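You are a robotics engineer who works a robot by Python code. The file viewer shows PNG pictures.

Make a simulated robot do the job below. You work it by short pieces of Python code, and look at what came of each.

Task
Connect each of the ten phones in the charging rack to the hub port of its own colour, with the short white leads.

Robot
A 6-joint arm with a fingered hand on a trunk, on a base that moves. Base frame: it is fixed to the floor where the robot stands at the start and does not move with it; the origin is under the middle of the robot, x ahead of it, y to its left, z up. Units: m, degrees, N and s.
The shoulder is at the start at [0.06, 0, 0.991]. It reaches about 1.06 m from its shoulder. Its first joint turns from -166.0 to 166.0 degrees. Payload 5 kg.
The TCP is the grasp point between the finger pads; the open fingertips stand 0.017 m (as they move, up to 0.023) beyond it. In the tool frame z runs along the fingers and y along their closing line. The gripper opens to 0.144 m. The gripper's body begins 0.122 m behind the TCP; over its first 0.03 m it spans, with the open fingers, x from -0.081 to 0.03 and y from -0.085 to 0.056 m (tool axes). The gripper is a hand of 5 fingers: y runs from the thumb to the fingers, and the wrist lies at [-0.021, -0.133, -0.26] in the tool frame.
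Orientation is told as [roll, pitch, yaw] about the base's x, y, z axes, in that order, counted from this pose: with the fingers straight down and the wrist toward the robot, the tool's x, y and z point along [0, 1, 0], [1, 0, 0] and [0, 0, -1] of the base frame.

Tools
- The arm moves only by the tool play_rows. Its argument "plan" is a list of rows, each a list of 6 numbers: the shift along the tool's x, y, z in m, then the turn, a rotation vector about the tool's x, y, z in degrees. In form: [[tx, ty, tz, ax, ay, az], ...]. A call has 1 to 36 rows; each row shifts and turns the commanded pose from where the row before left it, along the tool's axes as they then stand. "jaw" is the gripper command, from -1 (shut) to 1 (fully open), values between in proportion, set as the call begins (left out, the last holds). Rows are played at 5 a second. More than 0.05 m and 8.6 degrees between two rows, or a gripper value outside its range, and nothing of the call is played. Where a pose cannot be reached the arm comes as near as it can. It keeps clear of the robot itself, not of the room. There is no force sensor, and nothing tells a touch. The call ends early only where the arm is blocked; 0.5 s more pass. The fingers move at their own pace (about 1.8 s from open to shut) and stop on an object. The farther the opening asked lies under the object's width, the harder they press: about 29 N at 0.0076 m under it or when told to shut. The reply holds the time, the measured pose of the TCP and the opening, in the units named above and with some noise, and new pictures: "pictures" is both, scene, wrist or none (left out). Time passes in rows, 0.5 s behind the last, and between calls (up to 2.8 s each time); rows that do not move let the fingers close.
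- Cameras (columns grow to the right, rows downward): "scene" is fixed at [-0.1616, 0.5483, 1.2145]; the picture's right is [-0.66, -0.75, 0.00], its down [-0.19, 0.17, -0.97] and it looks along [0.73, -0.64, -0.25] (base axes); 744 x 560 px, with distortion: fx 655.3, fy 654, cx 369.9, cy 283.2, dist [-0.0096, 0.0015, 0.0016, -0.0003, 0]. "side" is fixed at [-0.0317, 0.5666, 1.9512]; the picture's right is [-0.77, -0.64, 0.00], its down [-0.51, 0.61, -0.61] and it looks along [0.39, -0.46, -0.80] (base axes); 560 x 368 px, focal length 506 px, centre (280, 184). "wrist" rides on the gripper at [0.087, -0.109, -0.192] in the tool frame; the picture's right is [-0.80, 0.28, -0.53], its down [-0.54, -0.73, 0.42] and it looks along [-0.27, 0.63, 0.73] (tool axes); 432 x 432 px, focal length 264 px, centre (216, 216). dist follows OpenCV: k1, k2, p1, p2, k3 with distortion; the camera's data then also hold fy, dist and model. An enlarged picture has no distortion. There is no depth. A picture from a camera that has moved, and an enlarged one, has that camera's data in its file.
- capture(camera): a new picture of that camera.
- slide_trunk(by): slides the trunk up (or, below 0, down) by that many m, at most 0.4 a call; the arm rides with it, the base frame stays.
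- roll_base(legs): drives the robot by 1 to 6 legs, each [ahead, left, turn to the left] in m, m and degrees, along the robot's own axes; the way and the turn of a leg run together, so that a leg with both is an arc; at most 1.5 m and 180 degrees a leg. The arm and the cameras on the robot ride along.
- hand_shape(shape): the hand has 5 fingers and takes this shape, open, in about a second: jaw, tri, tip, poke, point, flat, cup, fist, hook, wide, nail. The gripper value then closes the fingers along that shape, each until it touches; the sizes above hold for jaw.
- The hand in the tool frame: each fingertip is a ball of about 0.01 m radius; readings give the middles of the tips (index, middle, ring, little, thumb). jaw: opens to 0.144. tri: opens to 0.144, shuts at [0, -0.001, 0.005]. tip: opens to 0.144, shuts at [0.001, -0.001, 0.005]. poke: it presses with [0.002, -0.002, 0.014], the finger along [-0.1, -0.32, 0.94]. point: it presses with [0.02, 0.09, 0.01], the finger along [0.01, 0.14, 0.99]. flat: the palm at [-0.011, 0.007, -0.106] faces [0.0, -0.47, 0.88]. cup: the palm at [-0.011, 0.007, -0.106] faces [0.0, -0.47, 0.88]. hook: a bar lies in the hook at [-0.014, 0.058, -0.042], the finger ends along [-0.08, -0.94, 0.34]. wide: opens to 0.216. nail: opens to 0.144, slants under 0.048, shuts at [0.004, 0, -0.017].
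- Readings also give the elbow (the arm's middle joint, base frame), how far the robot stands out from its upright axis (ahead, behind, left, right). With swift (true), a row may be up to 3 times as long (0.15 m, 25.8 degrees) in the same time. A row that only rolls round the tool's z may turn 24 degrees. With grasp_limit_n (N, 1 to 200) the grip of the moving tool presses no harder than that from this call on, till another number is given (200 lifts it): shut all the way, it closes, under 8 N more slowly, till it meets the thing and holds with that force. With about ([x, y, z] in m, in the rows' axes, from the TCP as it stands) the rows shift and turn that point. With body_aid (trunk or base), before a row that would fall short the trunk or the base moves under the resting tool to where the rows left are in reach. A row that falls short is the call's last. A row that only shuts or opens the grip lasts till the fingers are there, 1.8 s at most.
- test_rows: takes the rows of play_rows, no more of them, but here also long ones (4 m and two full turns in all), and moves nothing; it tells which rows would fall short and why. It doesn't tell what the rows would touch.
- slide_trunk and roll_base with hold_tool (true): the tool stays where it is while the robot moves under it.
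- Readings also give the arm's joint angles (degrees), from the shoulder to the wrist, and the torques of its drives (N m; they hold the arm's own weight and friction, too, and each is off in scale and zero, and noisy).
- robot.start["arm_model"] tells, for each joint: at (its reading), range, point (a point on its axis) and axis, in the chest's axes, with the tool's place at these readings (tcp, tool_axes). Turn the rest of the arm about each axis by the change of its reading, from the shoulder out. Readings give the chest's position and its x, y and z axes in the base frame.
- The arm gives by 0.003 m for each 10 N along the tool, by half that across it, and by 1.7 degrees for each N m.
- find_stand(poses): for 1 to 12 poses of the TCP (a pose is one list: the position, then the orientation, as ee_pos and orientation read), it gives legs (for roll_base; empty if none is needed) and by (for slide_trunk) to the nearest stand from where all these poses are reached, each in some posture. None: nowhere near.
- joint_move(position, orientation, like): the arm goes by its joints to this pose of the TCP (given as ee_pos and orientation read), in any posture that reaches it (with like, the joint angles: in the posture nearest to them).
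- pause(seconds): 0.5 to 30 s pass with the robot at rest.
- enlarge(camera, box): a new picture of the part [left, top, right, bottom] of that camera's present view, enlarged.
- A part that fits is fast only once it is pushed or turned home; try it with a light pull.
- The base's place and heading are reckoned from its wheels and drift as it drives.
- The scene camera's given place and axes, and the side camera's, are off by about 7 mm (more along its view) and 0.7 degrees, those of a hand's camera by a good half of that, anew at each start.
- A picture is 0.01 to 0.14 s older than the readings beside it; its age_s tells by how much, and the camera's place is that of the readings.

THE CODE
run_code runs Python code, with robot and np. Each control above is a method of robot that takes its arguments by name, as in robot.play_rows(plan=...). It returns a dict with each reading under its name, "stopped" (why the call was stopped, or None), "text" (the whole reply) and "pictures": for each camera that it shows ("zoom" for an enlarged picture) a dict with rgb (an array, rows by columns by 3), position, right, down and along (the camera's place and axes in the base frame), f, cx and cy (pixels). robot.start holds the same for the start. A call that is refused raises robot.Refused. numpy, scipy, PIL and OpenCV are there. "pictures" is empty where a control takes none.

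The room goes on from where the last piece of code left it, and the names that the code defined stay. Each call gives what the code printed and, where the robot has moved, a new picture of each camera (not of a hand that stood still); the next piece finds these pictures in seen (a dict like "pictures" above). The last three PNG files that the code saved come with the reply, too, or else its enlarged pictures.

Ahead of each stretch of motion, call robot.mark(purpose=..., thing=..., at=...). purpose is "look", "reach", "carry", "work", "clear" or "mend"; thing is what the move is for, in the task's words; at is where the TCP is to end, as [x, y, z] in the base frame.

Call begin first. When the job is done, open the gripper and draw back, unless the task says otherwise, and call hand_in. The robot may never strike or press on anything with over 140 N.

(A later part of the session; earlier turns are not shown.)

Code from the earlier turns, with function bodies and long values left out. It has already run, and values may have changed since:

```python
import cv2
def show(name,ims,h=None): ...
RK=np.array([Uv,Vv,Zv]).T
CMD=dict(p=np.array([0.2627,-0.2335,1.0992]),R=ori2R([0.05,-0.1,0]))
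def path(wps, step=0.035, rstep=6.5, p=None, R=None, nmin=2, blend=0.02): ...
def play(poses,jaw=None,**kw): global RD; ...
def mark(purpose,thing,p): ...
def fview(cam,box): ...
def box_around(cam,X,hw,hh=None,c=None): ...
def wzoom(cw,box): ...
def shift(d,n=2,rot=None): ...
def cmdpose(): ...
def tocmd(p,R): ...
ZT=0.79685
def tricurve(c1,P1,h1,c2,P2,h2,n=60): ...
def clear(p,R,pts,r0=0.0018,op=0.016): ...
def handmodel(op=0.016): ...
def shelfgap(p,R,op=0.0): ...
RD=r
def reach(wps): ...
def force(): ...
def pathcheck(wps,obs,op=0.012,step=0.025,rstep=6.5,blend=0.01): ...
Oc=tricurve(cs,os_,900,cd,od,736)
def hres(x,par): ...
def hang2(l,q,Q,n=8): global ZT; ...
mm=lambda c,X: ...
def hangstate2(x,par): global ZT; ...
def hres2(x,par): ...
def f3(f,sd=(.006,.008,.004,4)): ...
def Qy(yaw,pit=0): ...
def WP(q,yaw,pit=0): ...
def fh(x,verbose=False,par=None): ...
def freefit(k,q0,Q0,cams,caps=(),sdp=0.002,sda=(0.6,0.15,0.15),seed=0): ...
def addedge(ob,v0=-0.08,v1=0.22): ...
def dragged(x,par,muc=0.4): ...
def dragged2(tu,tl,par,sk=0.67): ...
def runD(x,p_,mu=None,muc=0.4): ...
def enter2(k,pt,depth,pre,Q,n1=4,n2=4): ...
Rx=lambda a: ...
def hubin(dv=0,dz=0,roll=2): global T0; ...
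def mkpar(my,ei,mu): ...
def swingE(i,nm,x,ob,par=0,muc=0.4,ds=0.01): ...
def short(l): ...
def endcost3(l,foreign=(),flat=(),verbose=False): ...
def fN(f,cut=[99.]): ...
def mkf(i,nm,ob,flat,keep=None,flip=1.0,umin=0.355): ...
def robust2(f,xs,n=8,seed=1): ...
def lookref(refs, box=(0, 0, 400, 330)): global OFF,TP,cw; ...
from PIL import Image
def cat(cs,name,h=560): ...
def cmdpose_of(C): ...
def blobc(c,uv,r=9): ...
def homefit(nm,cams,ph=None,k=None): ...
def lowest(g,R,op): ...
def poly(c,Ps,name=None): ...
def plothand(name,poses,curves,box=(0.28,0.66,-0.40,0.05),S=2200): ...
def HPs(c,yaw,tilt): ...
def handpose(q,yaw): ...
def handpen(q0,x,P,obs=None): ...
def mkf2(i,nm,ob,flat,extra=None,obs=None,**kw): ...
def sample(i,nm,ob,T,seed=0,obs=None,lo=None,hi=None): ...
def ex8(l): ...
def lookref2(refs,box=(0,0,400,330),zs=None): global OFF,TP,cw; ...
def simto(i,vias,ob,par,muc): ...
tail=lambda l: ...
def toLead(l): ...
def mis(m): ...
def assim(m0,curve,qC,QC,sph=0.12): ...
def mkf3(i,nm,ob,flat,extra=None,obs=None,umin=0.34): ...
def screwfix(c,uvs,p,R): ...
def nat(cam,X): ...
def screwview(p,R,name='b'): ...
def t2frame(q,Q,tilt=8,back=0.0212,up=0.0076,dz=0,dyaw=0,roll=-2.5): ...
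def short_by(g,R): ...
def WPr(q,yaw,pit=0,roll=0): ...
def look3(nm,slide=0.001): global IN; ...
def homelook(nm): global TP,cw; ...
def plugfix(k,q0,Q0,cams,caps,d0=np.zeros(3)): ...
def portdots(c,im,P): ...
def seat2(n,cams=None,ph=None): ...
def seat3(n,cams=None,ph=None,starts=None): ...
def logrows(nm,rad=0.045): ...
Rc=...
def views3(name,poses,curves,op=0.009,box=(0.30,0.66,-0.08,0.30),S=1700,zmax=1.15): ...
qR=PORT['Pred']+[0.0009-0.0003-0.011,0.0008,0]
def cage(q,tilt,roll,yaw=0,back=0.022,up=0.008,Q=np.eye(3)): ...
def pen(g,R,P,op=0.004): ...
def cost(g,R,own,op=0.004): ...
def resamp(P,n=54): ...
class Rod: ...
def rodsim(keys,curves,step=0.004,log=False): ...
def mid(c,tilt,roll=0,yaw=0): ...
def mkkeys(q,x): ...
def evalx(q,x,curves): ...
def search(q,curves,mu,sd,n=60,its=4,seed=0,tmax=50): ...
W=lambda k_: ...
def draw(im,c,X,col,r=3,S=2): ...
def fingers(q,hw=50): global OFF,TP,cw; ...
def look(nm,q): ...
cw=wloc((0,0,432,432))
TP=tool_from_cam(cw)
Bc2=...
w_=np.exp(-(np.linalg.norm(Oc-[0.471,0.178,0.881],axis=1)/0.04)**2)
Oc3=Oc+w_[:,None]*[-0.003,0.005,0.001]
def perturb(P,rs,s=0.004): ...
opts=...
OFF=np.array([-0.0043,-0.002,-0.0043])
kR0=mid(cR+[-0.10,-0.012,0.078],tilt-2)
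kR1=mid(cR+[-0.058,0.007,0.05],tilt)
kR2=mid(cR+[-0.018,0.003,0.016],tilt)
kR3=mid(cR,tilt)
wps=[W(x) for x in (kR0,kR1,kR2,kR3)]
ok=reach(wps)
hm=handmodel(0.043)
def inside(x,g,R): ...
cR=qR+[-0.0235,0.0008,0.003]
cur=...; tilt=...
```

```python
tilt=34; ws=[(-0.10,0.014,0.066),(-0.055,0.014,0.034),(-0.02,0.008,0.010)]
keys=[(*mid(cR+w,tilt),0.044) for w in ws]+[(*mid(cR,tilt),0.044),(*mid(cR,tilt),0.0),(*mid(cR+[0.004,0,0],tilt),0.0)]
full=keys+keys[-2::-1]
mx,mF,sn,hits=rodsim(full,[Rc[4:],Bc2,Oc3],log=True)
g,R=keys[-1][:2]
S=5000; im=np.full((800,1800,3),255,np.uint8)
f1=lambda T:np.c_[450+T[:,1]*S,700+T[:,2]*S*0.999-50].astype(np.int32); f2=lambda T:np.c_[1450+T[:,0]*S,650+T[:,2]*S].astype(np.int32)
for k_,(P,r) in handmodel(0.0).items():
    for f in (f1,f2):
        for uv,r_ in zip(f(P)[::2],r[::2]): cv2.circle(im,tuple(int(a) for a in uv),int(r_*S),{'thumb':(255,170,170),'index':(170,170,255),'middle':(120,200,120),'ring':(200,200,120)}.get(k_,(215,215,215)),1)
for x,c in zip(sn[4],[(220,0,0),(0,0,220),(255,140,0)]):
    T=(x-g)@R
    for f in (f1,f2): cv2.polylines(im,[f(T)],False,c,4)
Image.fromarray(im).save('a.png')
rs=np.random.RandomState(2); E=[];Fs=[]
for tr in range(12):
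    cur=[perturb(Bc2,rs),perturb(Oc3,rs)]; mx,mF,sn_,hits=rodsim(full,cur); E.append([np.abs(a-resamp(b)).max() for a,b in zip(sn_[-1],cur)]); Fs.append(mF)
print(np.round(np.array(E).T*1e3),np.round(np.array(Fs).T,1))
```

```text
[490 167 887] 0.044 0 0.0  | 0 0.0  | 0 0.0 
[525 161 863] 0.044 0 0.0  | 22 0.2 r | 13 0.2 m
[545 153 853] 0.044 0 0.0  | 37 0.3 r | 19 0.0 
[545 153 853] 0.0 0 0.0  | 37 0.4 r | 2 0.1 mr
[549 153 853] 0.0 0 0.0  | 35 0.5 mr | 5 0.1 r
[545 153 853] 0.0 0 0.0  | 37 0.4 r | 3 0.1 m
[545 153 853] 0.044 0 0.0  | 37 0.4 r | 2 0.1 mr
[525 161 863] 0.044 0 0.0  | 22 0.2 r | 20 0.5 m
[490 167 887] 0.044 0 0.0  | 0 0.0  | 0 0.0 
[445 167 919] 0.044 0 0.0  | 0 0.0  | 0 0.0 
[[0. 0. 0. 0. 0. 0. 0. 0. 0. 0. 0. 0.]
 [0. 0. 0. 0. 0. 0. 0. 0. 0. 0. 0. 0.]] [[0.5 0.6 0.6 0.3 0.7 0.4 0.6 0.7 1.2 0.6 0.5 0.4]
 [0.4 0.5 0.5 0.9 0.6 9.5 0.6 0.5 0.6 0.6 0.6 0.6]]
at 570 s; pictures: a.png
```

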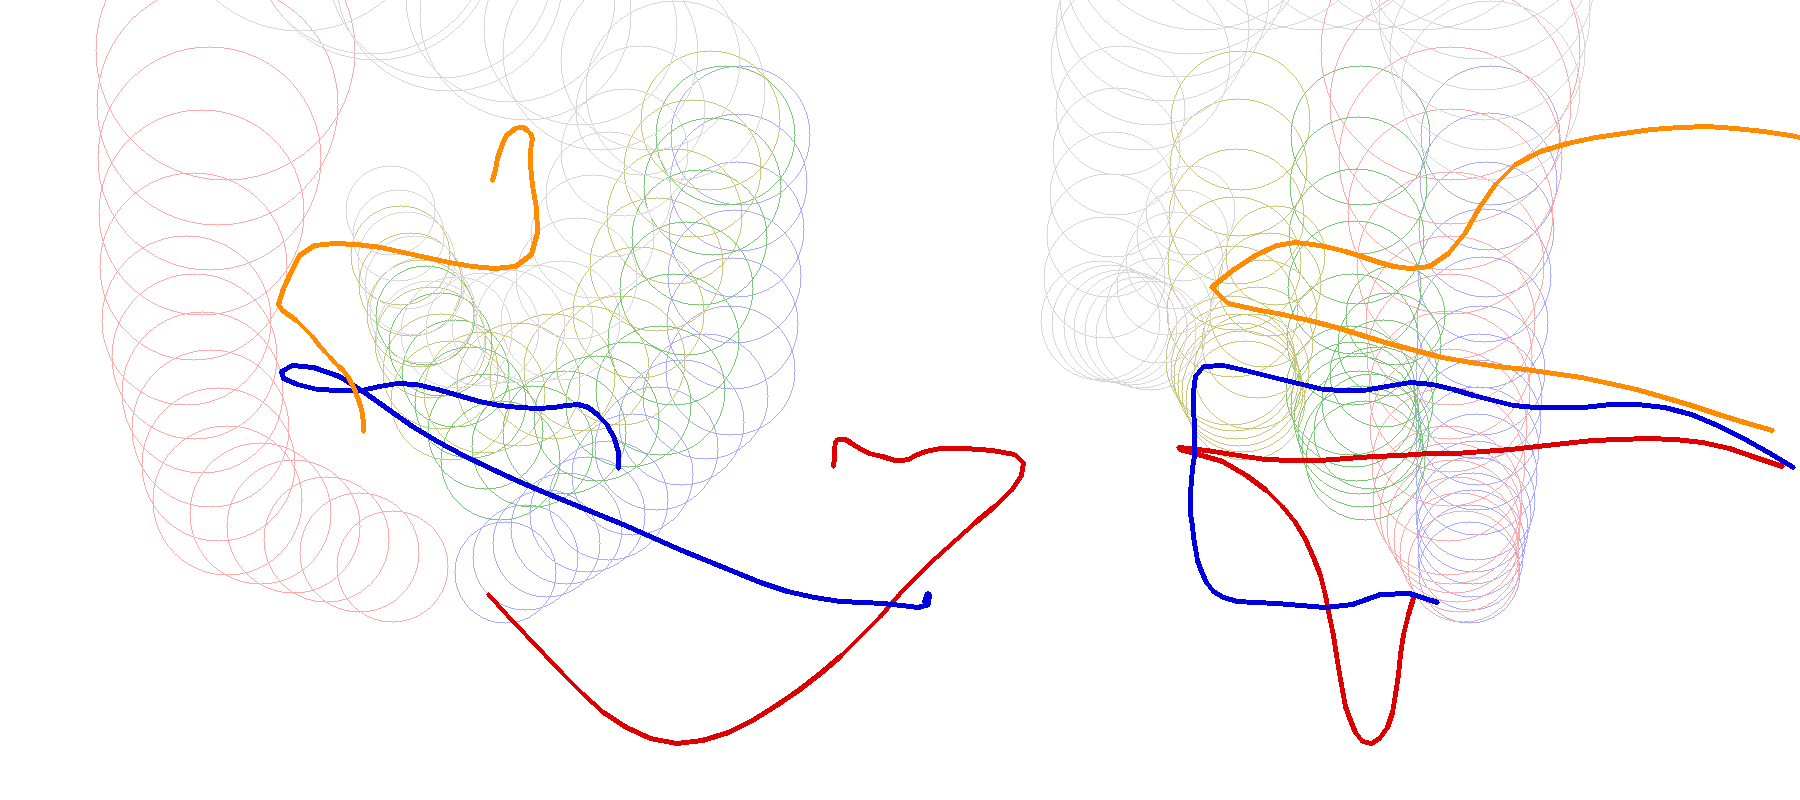

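```python
def trial(name,keys,n=14):
    rs=np.random.RandomState(5); E=[];Fs=[];M=[]
    for tr in range(n):
        cur=[perturb(Bc2,rs),perturb(Oc3,rs)]; mx,mF,sn_,hits=rodsim(keys,cur,step=0.004); E.append([np.abs(a-resamp(b)).max() for a,b in zip(sn_[-1],cur)]); Fs.append(mF); M.append(mx)
    print(name,'hooked',(np.array(E)>0.008).sum(0),'disp',np.round(np.median(M,0)*1e3),np.round(np.max(M,0)*1e3),'F',np.round(np.sort(np.max(Fs,1))[::-1][:6],1))
for tilt,yaw in ((34,0),(38,0),(34,6),(28,0),(38,6)):
    ws=[(-0.10,0.014,0.055),(-0.055,0.013,0.026),(-0.02,0.007,0.006)]; out=[(-0.03,0.004,0.0),(-0.065,0.008,0.012),(-0.11,0.012,0.035)]
    P_=lambda w,op:(*mid(cR+w,tilt,0,yaw),op)
    keys=[P_(w,0.044) for w in ws]+[P_((0,0,0),0.044),P_((0,0,0),0),P_((0.004,0,0),0),P_((0,0,0),0),P_((0,0,0),0.044)]+[P_(w,0.044) for w in out]
    trial('tilt %d yaw %d'%(tilt,yaw),keys)
for roll,tilt in ((-50,5),(-60,5),(-50,-5)):
    c=qR+Rx(roll)@np.array([-0.022,0,0.006]); P_=lambda w,op:(*mid(c+w,tilt,roll,0),op)
    ws=[(0,0.075,0.02),(0,0.03,0.0),(0,0.01,0.003)]
    keys=[P_(w,0.012) for w in ws]+[P_((0,0,0),0.012),P_((0,0,0),0),P_((0.004,0,0),0)]; keys=keys+keys[-2::-1]
    trial('roll %d tilt %d'%(roll,tilt),keys); print(reach([HPs((0.42,0.2,0.93),0,30)]+[W(k_) for k_ in keys[:6]]),min(shelfgap(*keys[5]).values()))
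```

```text
tilt 34 yaw 0 hooked [0 0] disp [35. 18.] [40. 33.] F [2.1 1.7 1.5 1.4 1.3 1.2]
tilt 38 yaw 0 hooked [0 0] disp [36. 12.] [47. 31.] F [1.8 1.6 1.6 1.5 1.5 1.5]
tilt 34 yaw 6 hooked [0 0] disp [31. 14.] [34. 30.] F [2.3 1.9 1.9 1.8 1.8 1.6]
tilt 28 yaw 0 hooked [0 0] disp [30. 28.] [42. 36.] F [1.9 1.6 1.6 1.2 1.  0.8]
tilt 38 yaw 6 hooked [0 0] disp [28.  8.] [48. 28.] F [2.6 1.9 1.9 1.9 1.8 1.7]
roll -50 tilt 5 hooked [0 0] disp [10. 63.] [15. 65.] F [2.8 2.8 2.7 2.7 2.7 2.6]
would fall short: row 2, 3, 4 (row 2: joint 5 at its end (1 is at the shoulder); short by 0.026 m and 12.0 degrees; another posture of the arm reaches the last pose; with body_aid the robot looks for a place from which the rows ar 13.6
roll -60 tilt 5 hooked [0 0] disp [ 5. 51.] [10. 55.] F [3.6 3.6 3.6 3.6 3.6 3.6]
would fall short: row 2, 3, 4, 5, 6, 7 (row 2: joint 5 at its end (1 is at the shoulder); short by 0.034 m and 19.0 degrees; the last pose is in reach with the trunk moved by -0.25 m; with body_aid the robot looks for a place from 14.4
roll -50 tilt -5 hooked [0 0] disp [ 0. 57.] [ 1. 66.] F [3.1 3.1 3.1 3.1 3.  3. ]
would fall short: row 2, 3, 4, 5, 6, 7 (row 2: joint 5 at its end (1 is at the shoulder); short by 0.043 m and 22.0 degrees; no clear posture reaches the last pose from here; it does with the base 0.0 m ahead and 0.1 to the left;  10.4
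at 570 s; pictures: scene, wrist, side
```

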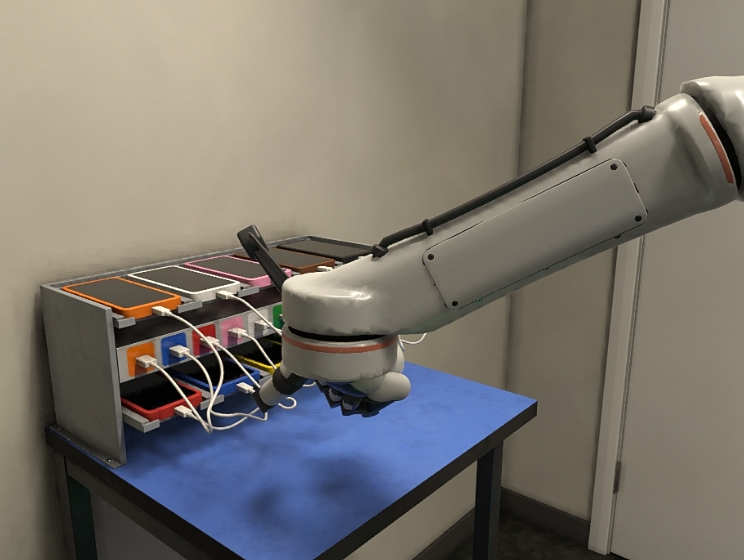

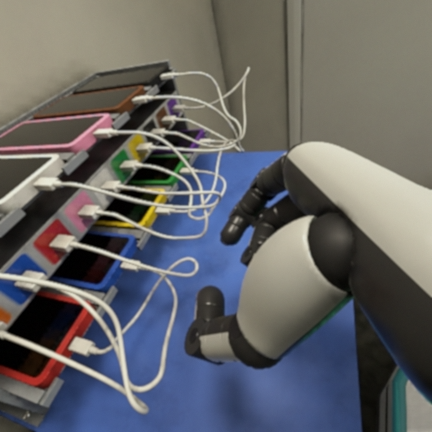

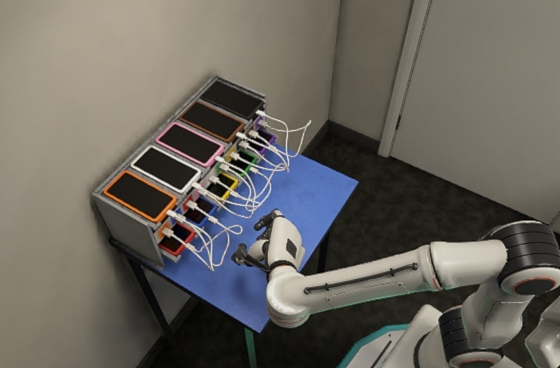

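```python
OFF=np.array([-0.004,-0.0022,-0.0045]); tilt=36; yaw=2
cR=qR+[-0.0235,0.001,0.0042]
kR=[mid(cR+[-0.106,-0.008,0.056],40,0,1)]+[mid(cR+w,tilt,0,yaw) for w in [(-0.085,0.014,0.043),(-0.055,0.014,0.026),(-0.02,0.007,0.006),(0,0,0)]]
wps=[W(x) for x in kR]; ok=reach(wps); print(ok); assert ok=='ok'
mark('reach','white lead\'s plug in the red phone (to press it home)',tocmd(*wps[-1])[0])
play(path([tocmd(*w) for w in wps],step=0.016,blend=0.012))
fingers(qR)
```

```text
ok
t 572.5 stop None cmd [550.1 155.7 858.6] open 0.0429 tips [  1.9  31.9 -16.1   2.3 -32.3 -17.8] tq [0.81, -25.77, 0.49, -16.54, -2.92, -0.27, -0.02] chz 0.8709
loc inliers 201 d [ 0.9 -0.   0.3]
tool-cmd [-3.41 -2.01 -3.95]
index [-22.6 -31.4   4.2] thumb [-25.8  32.8   3.3] mid [-24.2   0.7   3.8]
at 573 s; pictures: scene, wrist, side, a.png, b.png
```

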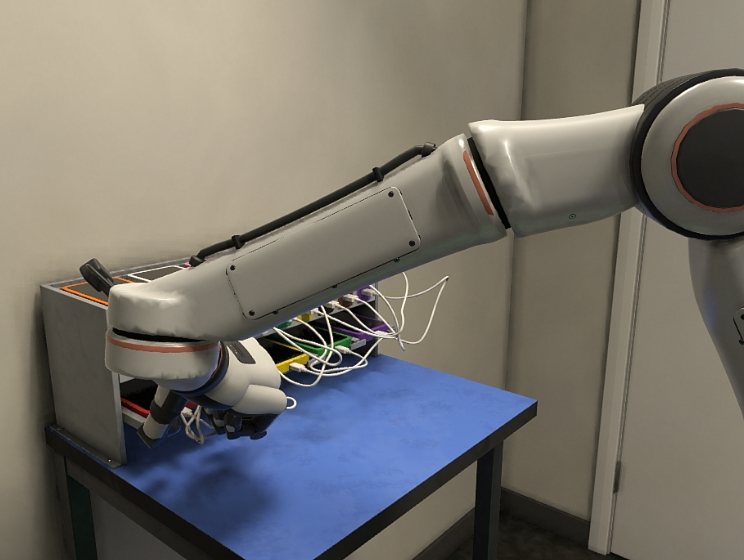

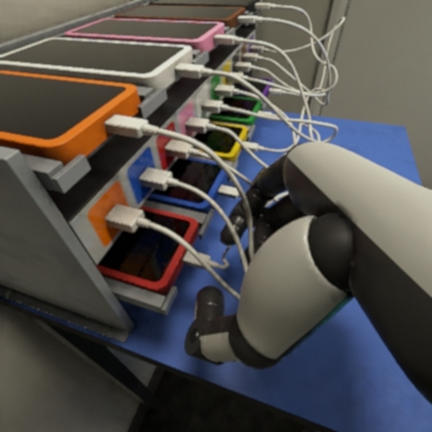

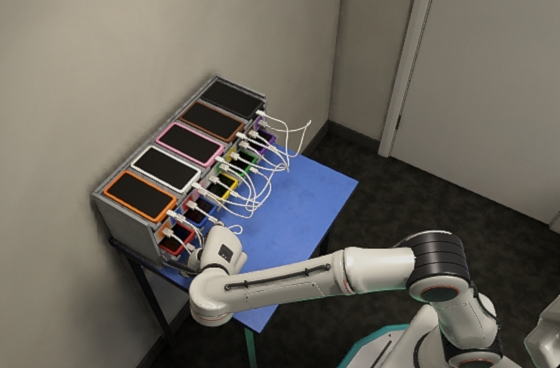

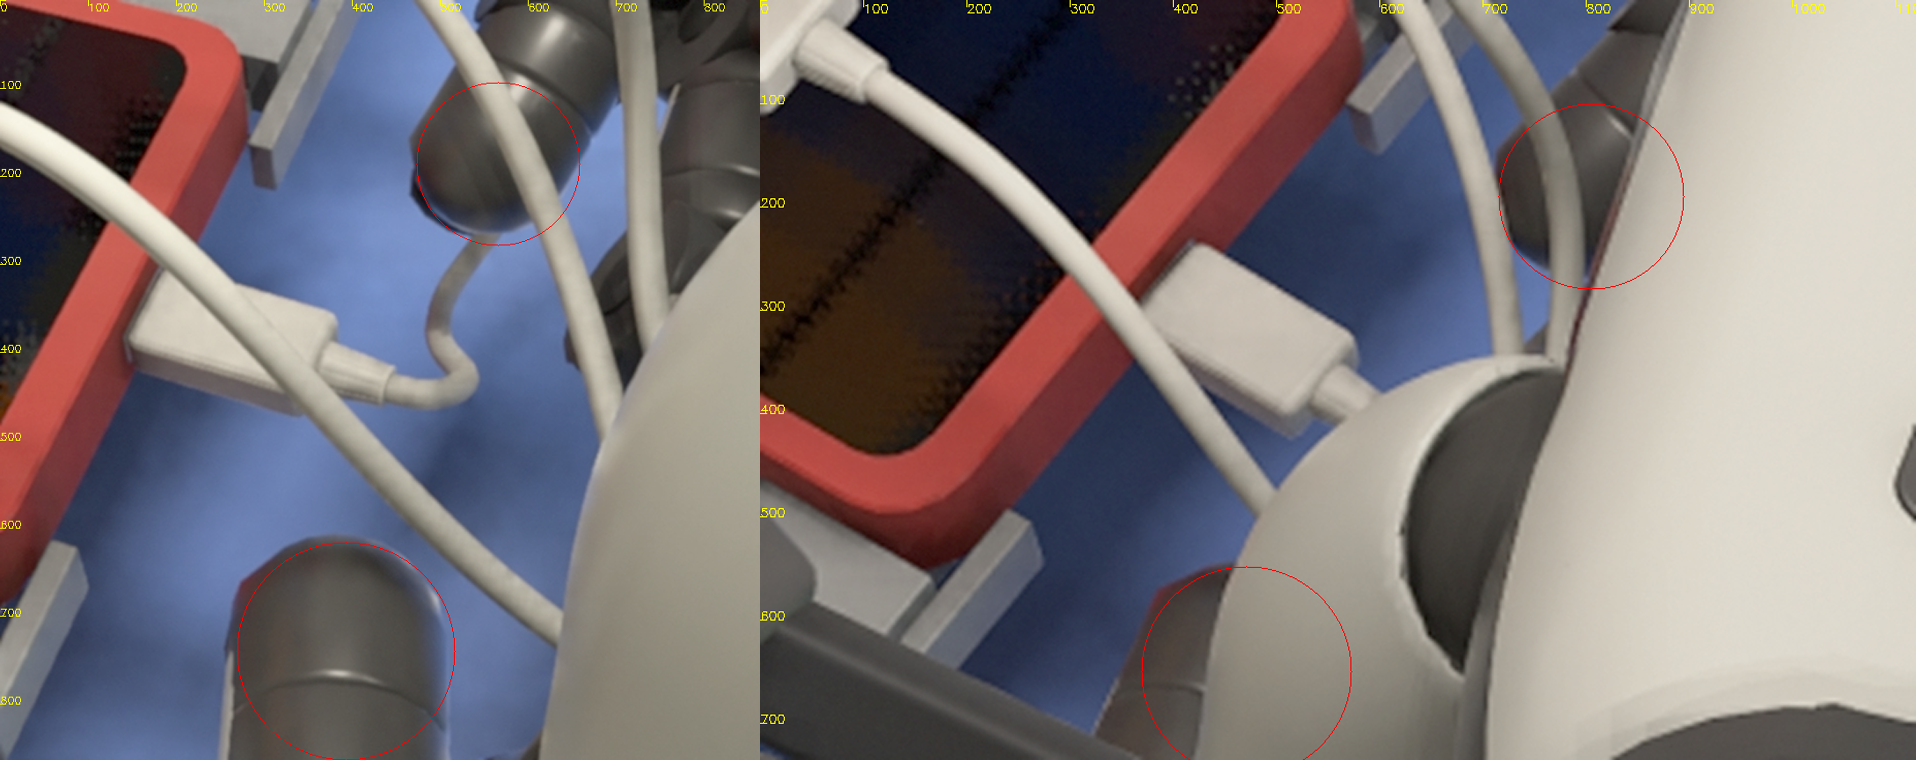

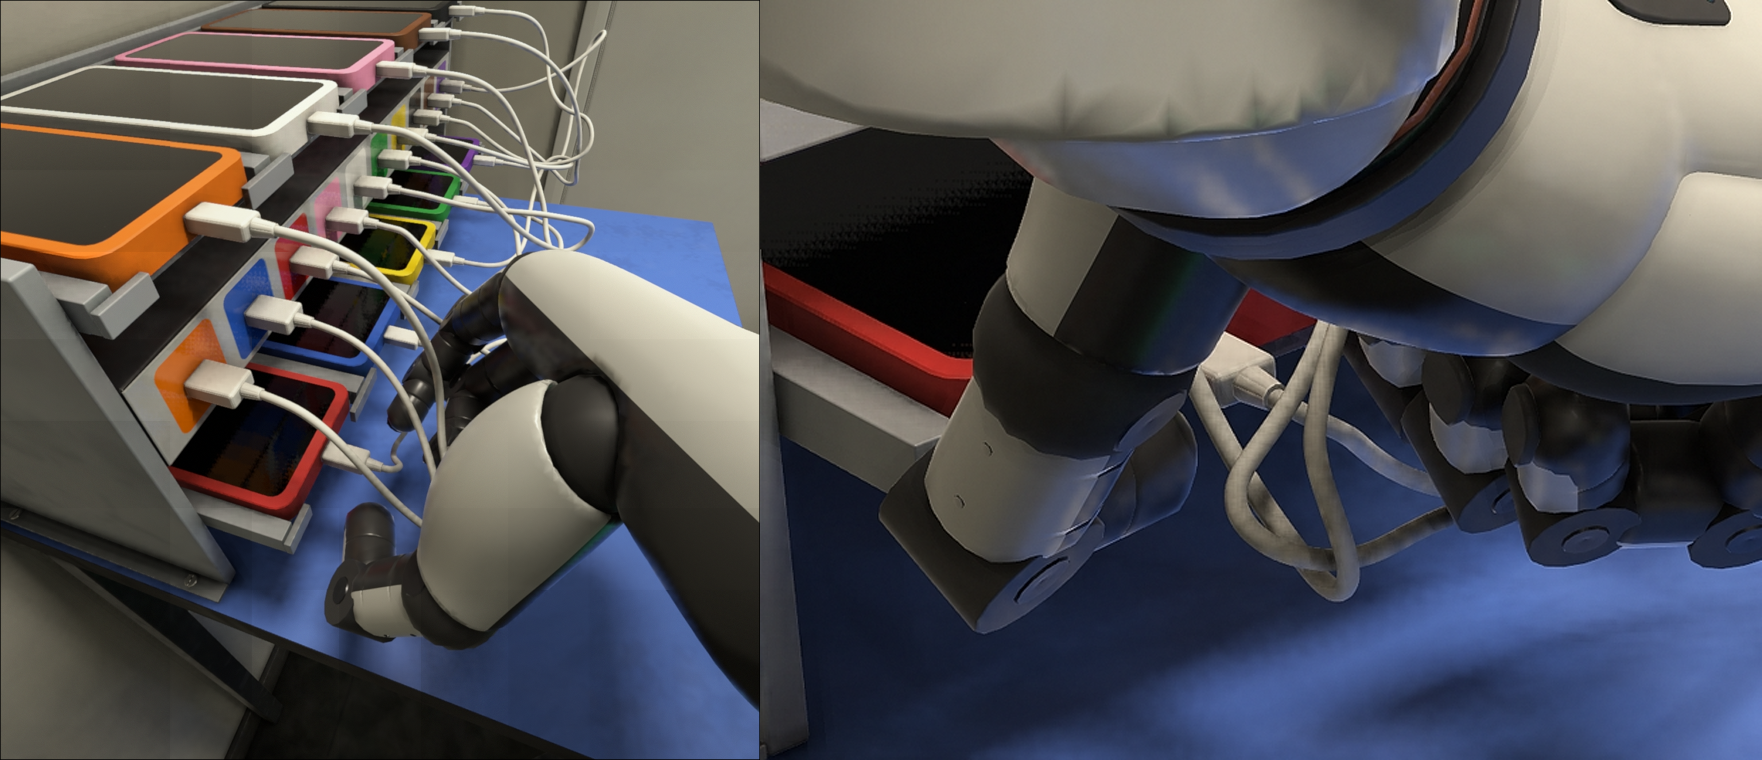

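```python
c0=qR-[0.015,0,0]; za=wzoom(cw,box_around('wrist',c0,50)); zb=fview('side',box_around('side',c0,25))
Os=tricurve(zb,[(128,85),(190,122),(240,163),(300,225),(340,268),(390,330),(430,385),(470,445),(505,498)],760,za,[(-130,50),(-60,85),(0,122),(100,190),(200,280),(300,385),(400,485),(480,560),(560,625)],760,n=14)
print(np.round(Os*1e3).astype(int).tolist())
for op in (0.043,0.03,0.02,0.01,0.0): print(op,clear(TP[0],TP[1],Os,op=op))
```

```text
[[582, 173, 929], [579, 172, 925], [576, 171, 922], [572, 171, 919], [568, 171, 917], [564, 172, 915], [561, 172, 913], [557, 172, 909], [554, 173, 906], [551, 173, 903], [547, 174, 900], [544, 175, 898], [540, 177, 896], [536, 178, 894]]
0.043 {'index': 48.0, 'thumb': 13.6, 'middle': 29.1, 'ring': 48.6, 'little': 69.3, 'palm': 74.6}
0.03 {'index': 42.4, 'thumb': 11.0, 'middle': 29.1, 'ring': 48.6, 'little': 69.3, 'palm': 74.6}
0.02 {'index': 38.3, 'thumb': 9.2, 'middle': 29.1, 'ring': 48.6, 'little': 69.3, 'palm': 74.6}
0.01 {'index': 34.1, 'thumb': 7.6, 'middle': 29.1, 'ring': 48.6, 'little': 69.3, 'palm': 74.6}
0.0 {'index': 30.1, 'thumb': 6.2, 'middle': 29.1, 'ring': 48.6, 'little': 69.3, 'palm': 74.6}
at 573 s; pictures: 5014_zoom.png, 5015_zoom.png
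```

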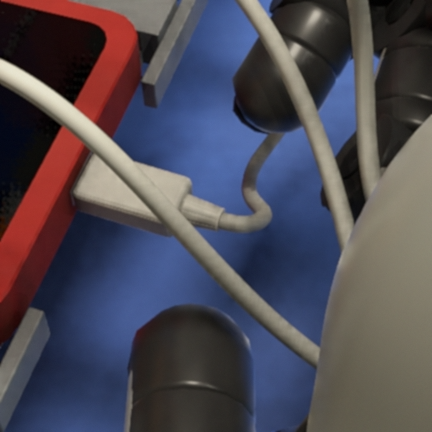

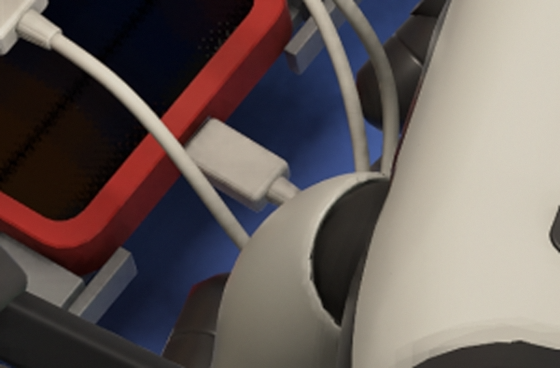

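```python
Tfree=np.array(RD['joint torques'])
mark('work','white lead\'s plug in the red phone (press home)',tocmd(cmdpose()[0]+[0.011,0.001,0],cmdpose()[1])[0])
d=np.array([0.0005,0.001,0.0]); play(shift(d,2)+[(CMD['p']+RK@d,CMD['R'].copy())]*3,jaw=-1,grasp_limit_n=10)
T0=Tfree; print('F',force())
fingers(qR,36)
```

```text
t 575.8 stop None cmd [550.6 156.7 858.6] open 0.0 tips [  5.7   9.1 -14.5   3.1 -12.9 -18. ] tq [-1.18, -25.04, 0.36, -18.55, -2.96, -1.23, -0.06] chz 0.8709
F 4.2
loc inliers 204 d [-0.3 -0.5  0.7]
tool-cmd [-4.89 -2.67 -3.65]
index [-20.6  -8.1   4.5] thumb [-25.5  13.8   5. ] mid [-23.    2.9   4.7]
at 576 s; pictures: scene, wrist, side, a.png, b.png
```

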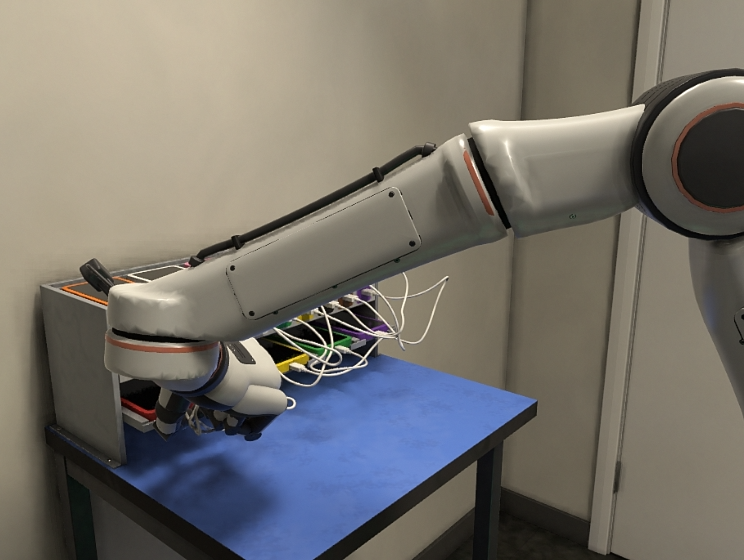

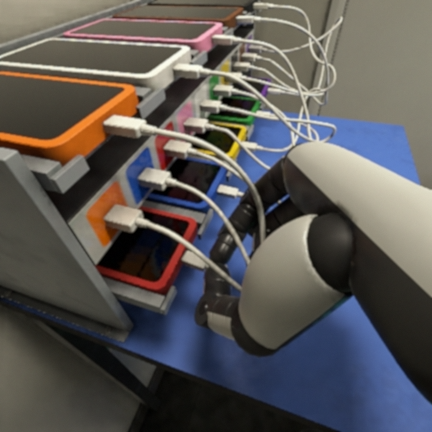

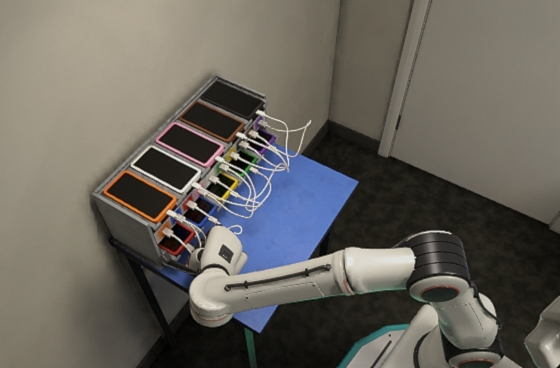

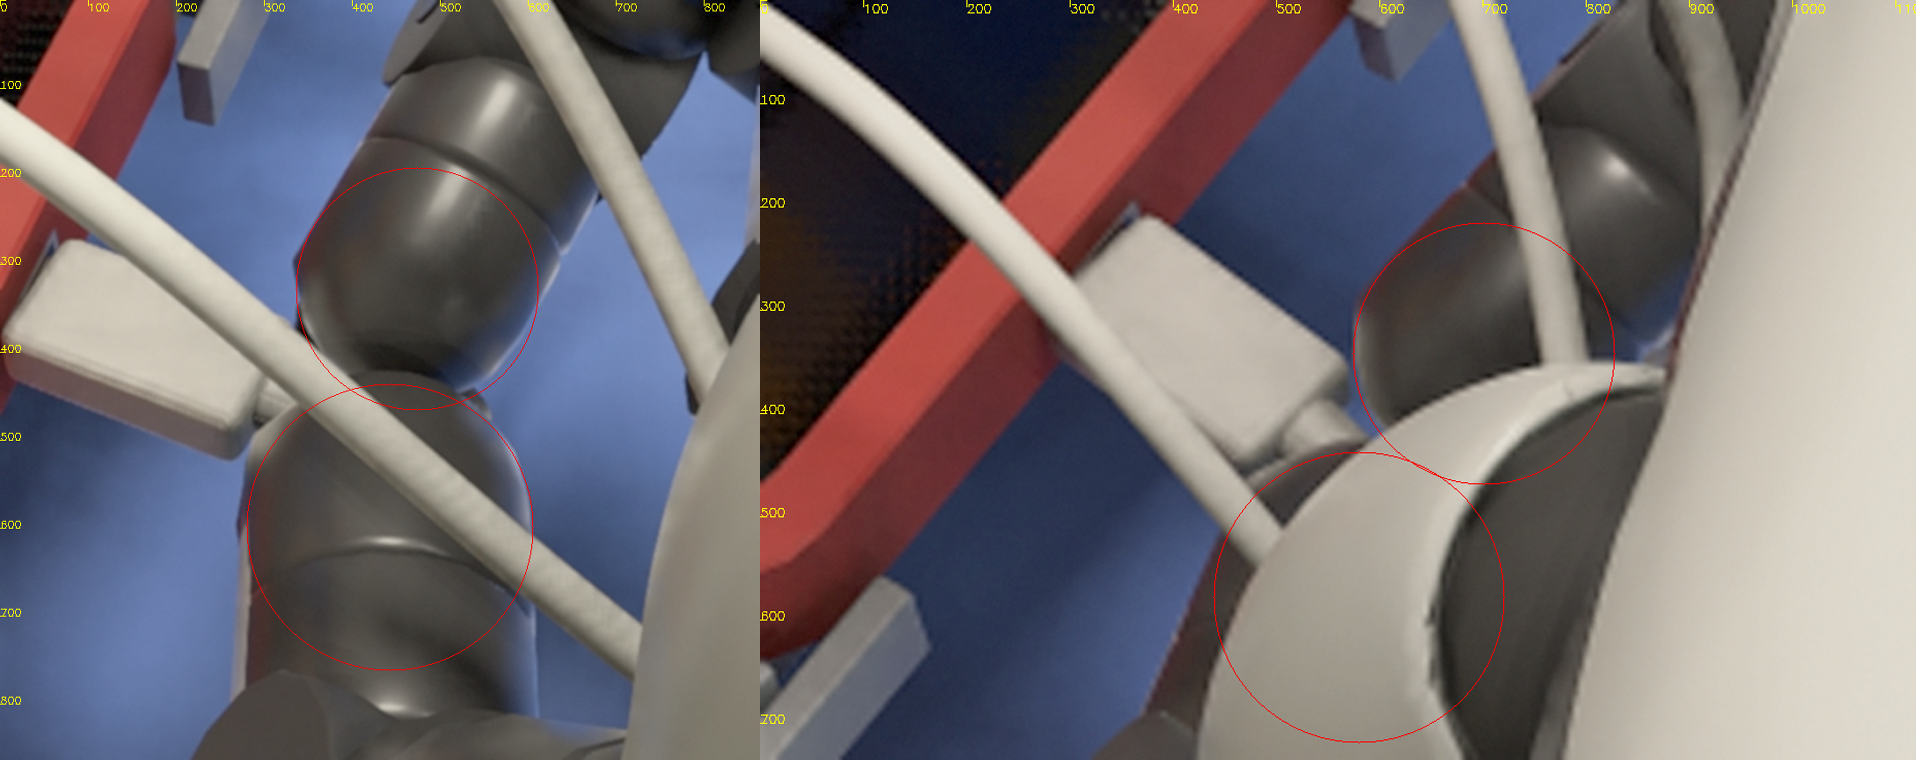

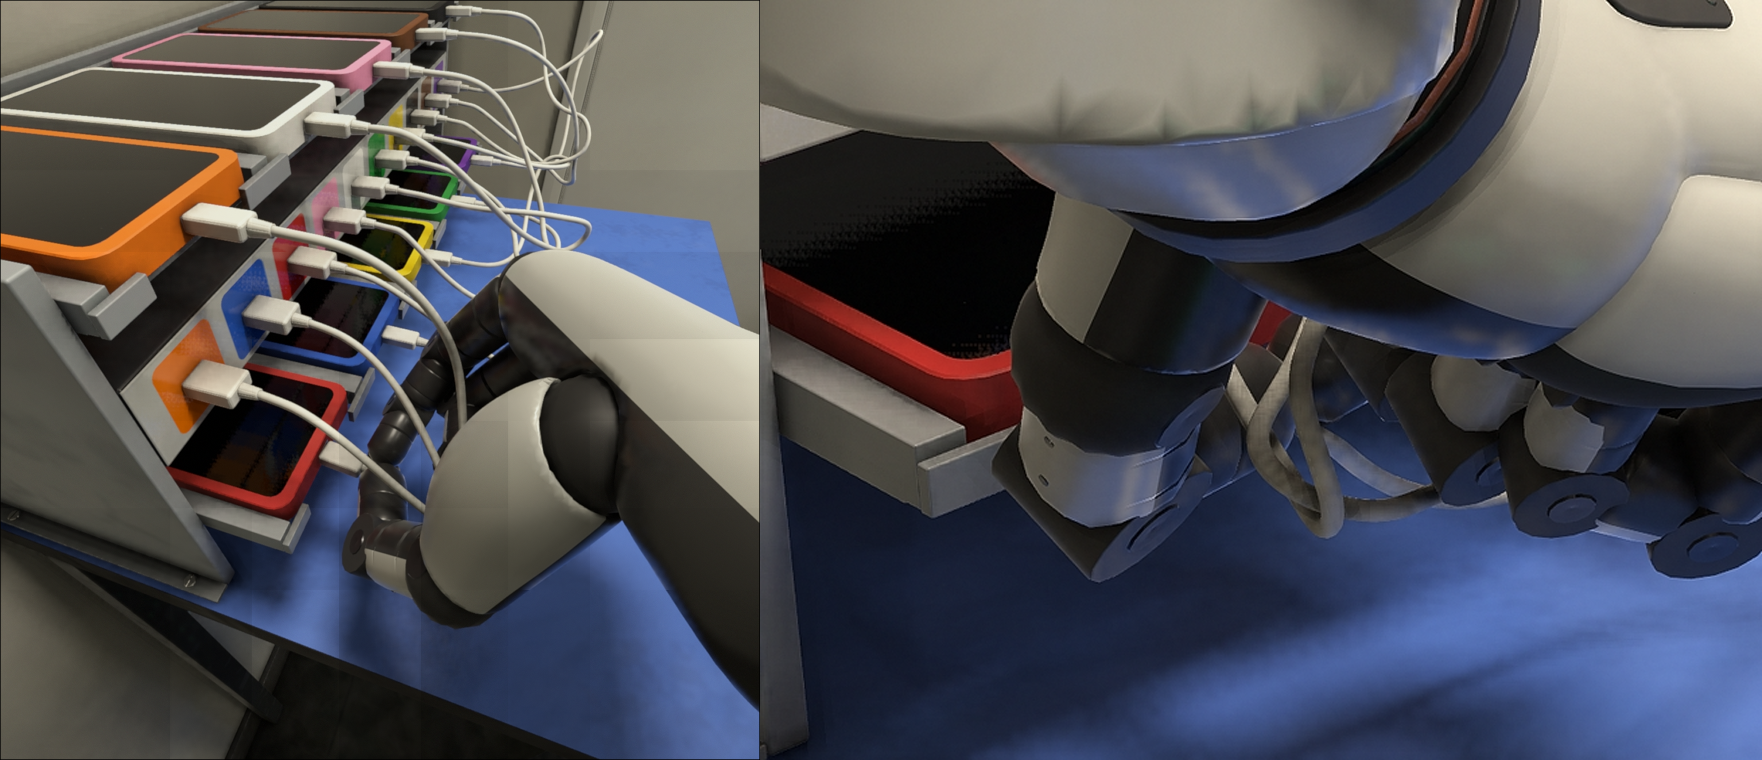

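```python
p0=CMD['p'].copy(); R_=CMD['R'].copy()
play(path([(p0+RK@np.array([0.002,-0.0022,0.0]),R_),(p0+RK@np.array([0.009,-0.0022,0.0003]),R_)],nmin=5,blend=0.001))
print('F',force(),'lag',np.round(((np.array(RD['ee_pos'])-CMD['p'])@RK)*1e3,1))
look('Pred',qR)
```

```text
t 577.1 stop None cmd [559.6 154.5 858.9] open 0.0001 tips [  5.7   9.1 -14.5   0.8 -12.2 -19.1] tq [0.92, -26.43, 0.18, -21.78, -5.05, -3.33, 0.33] chz 0.8717
F 17.5 lag [-9.5 -3.3 -4.6]
loc inliers 200 d [-0.1 -0.2  1.4]
tool-cmd [-10.33  -3.17  -3.51]
index [-17.  -10.7   4.9] thumb [-24.3  10.4   5. ] mid [-20.6  -0.2   4.9]
Pred front - port [-0.07  0.85  1.16] [5.6 0.5 1.5] phone [0.77 0.62 0.03] 50
at 577 s; pictures: scene, wrist, side, a.png, b.png
```

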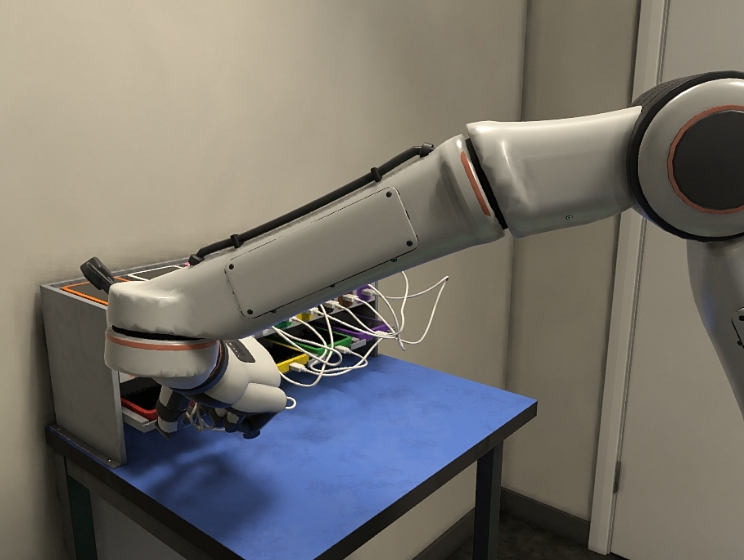

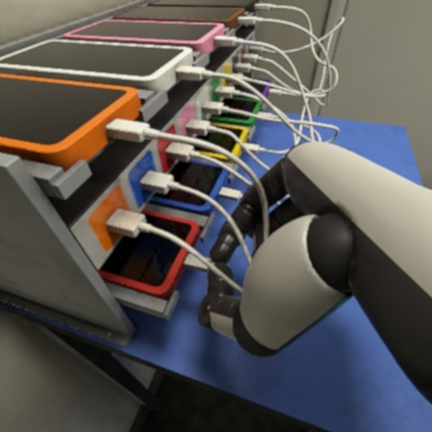

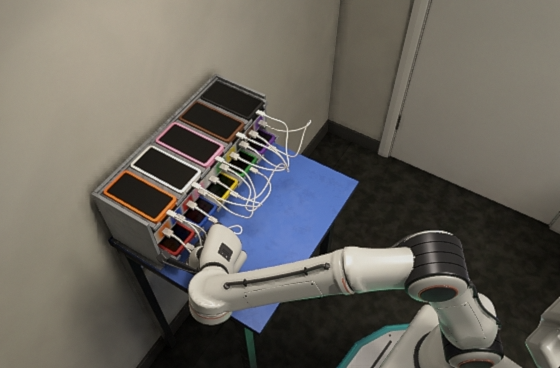

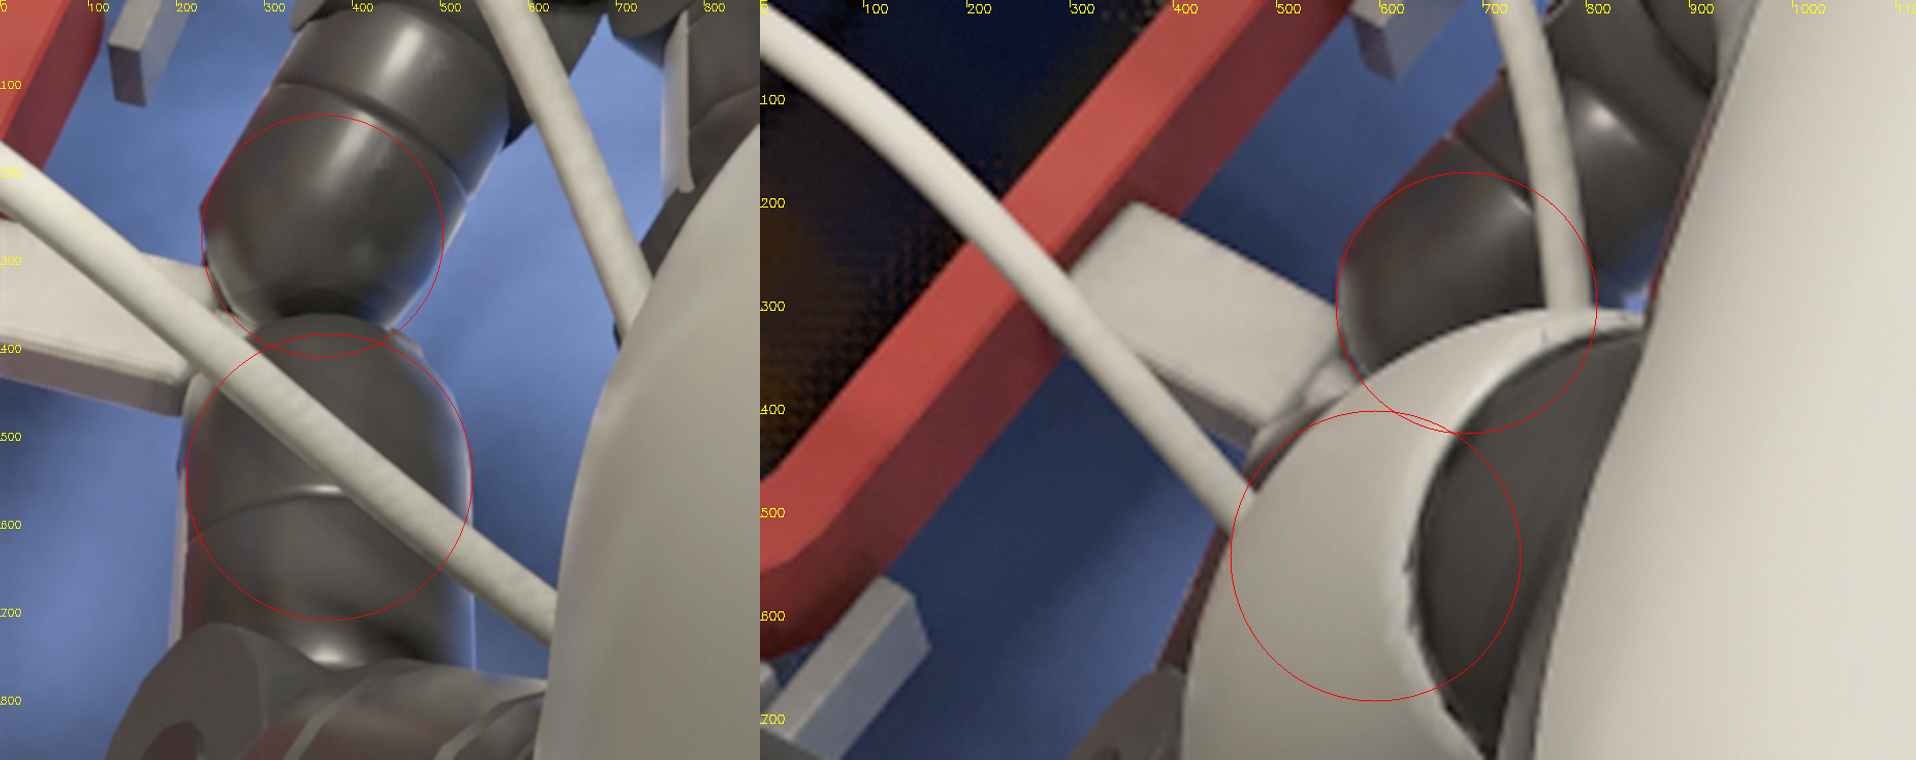

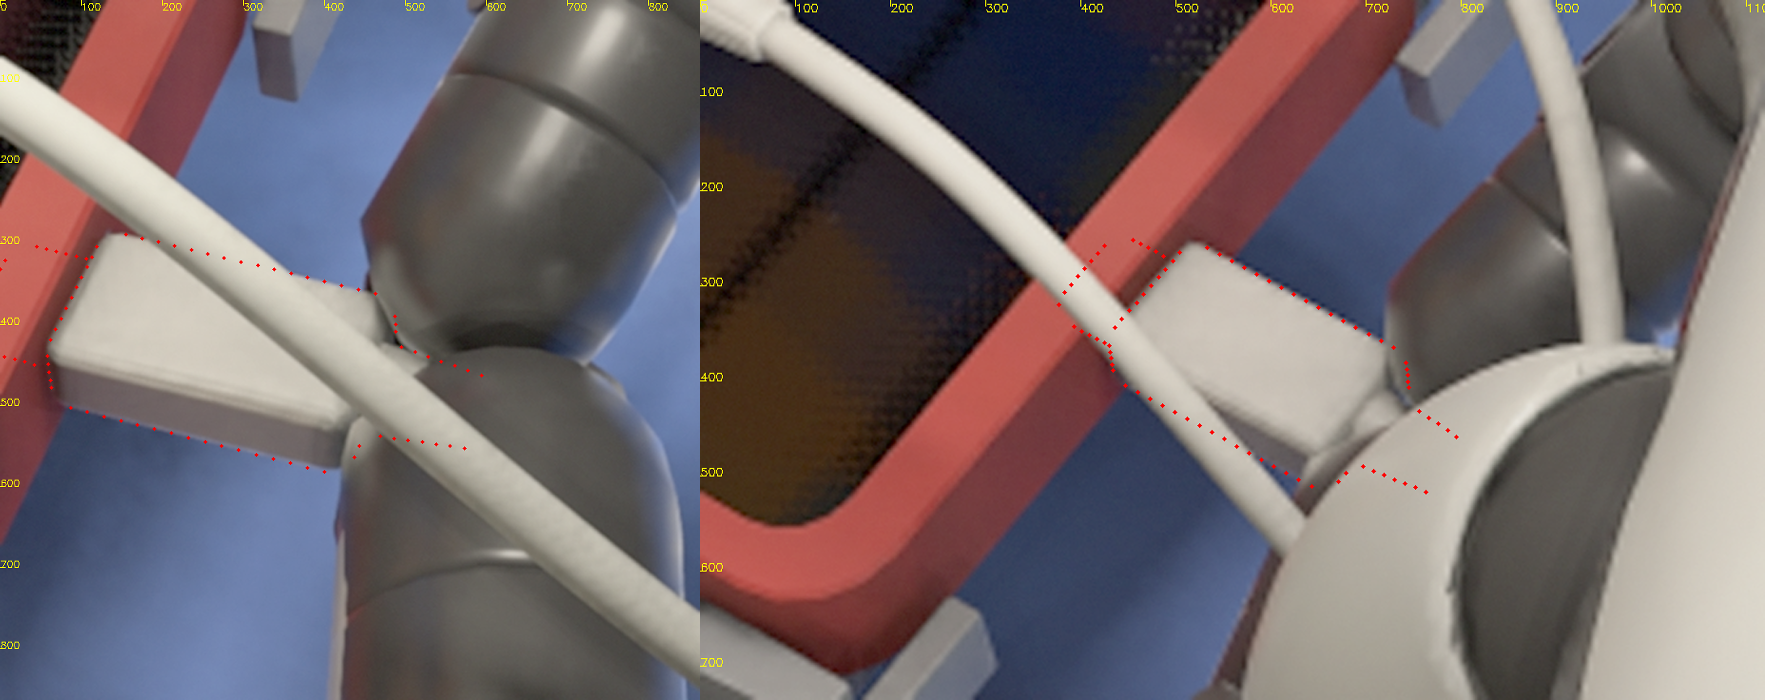

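```python
mark('work','white lead\'s plug in the red phone (light pull check)',tocmd(cmdpose()[0]+[-0.0145,-0.0003,-0.0008],cmdpose()[1])[0])
play(shift([-0.0145,-0.0003,-0.0008],4))
print('F',force(),'lag',np.round(((np.array(RD['ee_pos'])-CMD['p'])@RK)*1e3,1))
look('Pred',qR)
show('c',[fview('scene',box_around('scene',qR-[0.05,0,0],60))],700)
```

```text
t 578.4 stop None cmd [545.1 154.1 858.1] open 0.0 tips [  4.3   6.8 -15.7   3.6 -12.1 -19.1] tq [-0.1, -24.92, 0.23, -16.43, -1.95, 0.32, -0.29] chz 0.8716
F -4.2 lag [-0.8 -1.8 -6.8]
loc inliers 198 d [ 1.2 -1.3  0.5]
tool-cmd [-2.09 -1.35 -3.37]
index [-25.2  -7.    4.4] thumb [-28.5  11.8   5.9] mid [-26.8   2.4   5.2]
Pred front - port [-0.6   1.19  1.67] [ 5.6  0.9 -2.8] phone [-0.25  0.31 -0.06] 51
at 579 s; pictures: scene, wrist, side, a.png, b.png, c.png
```

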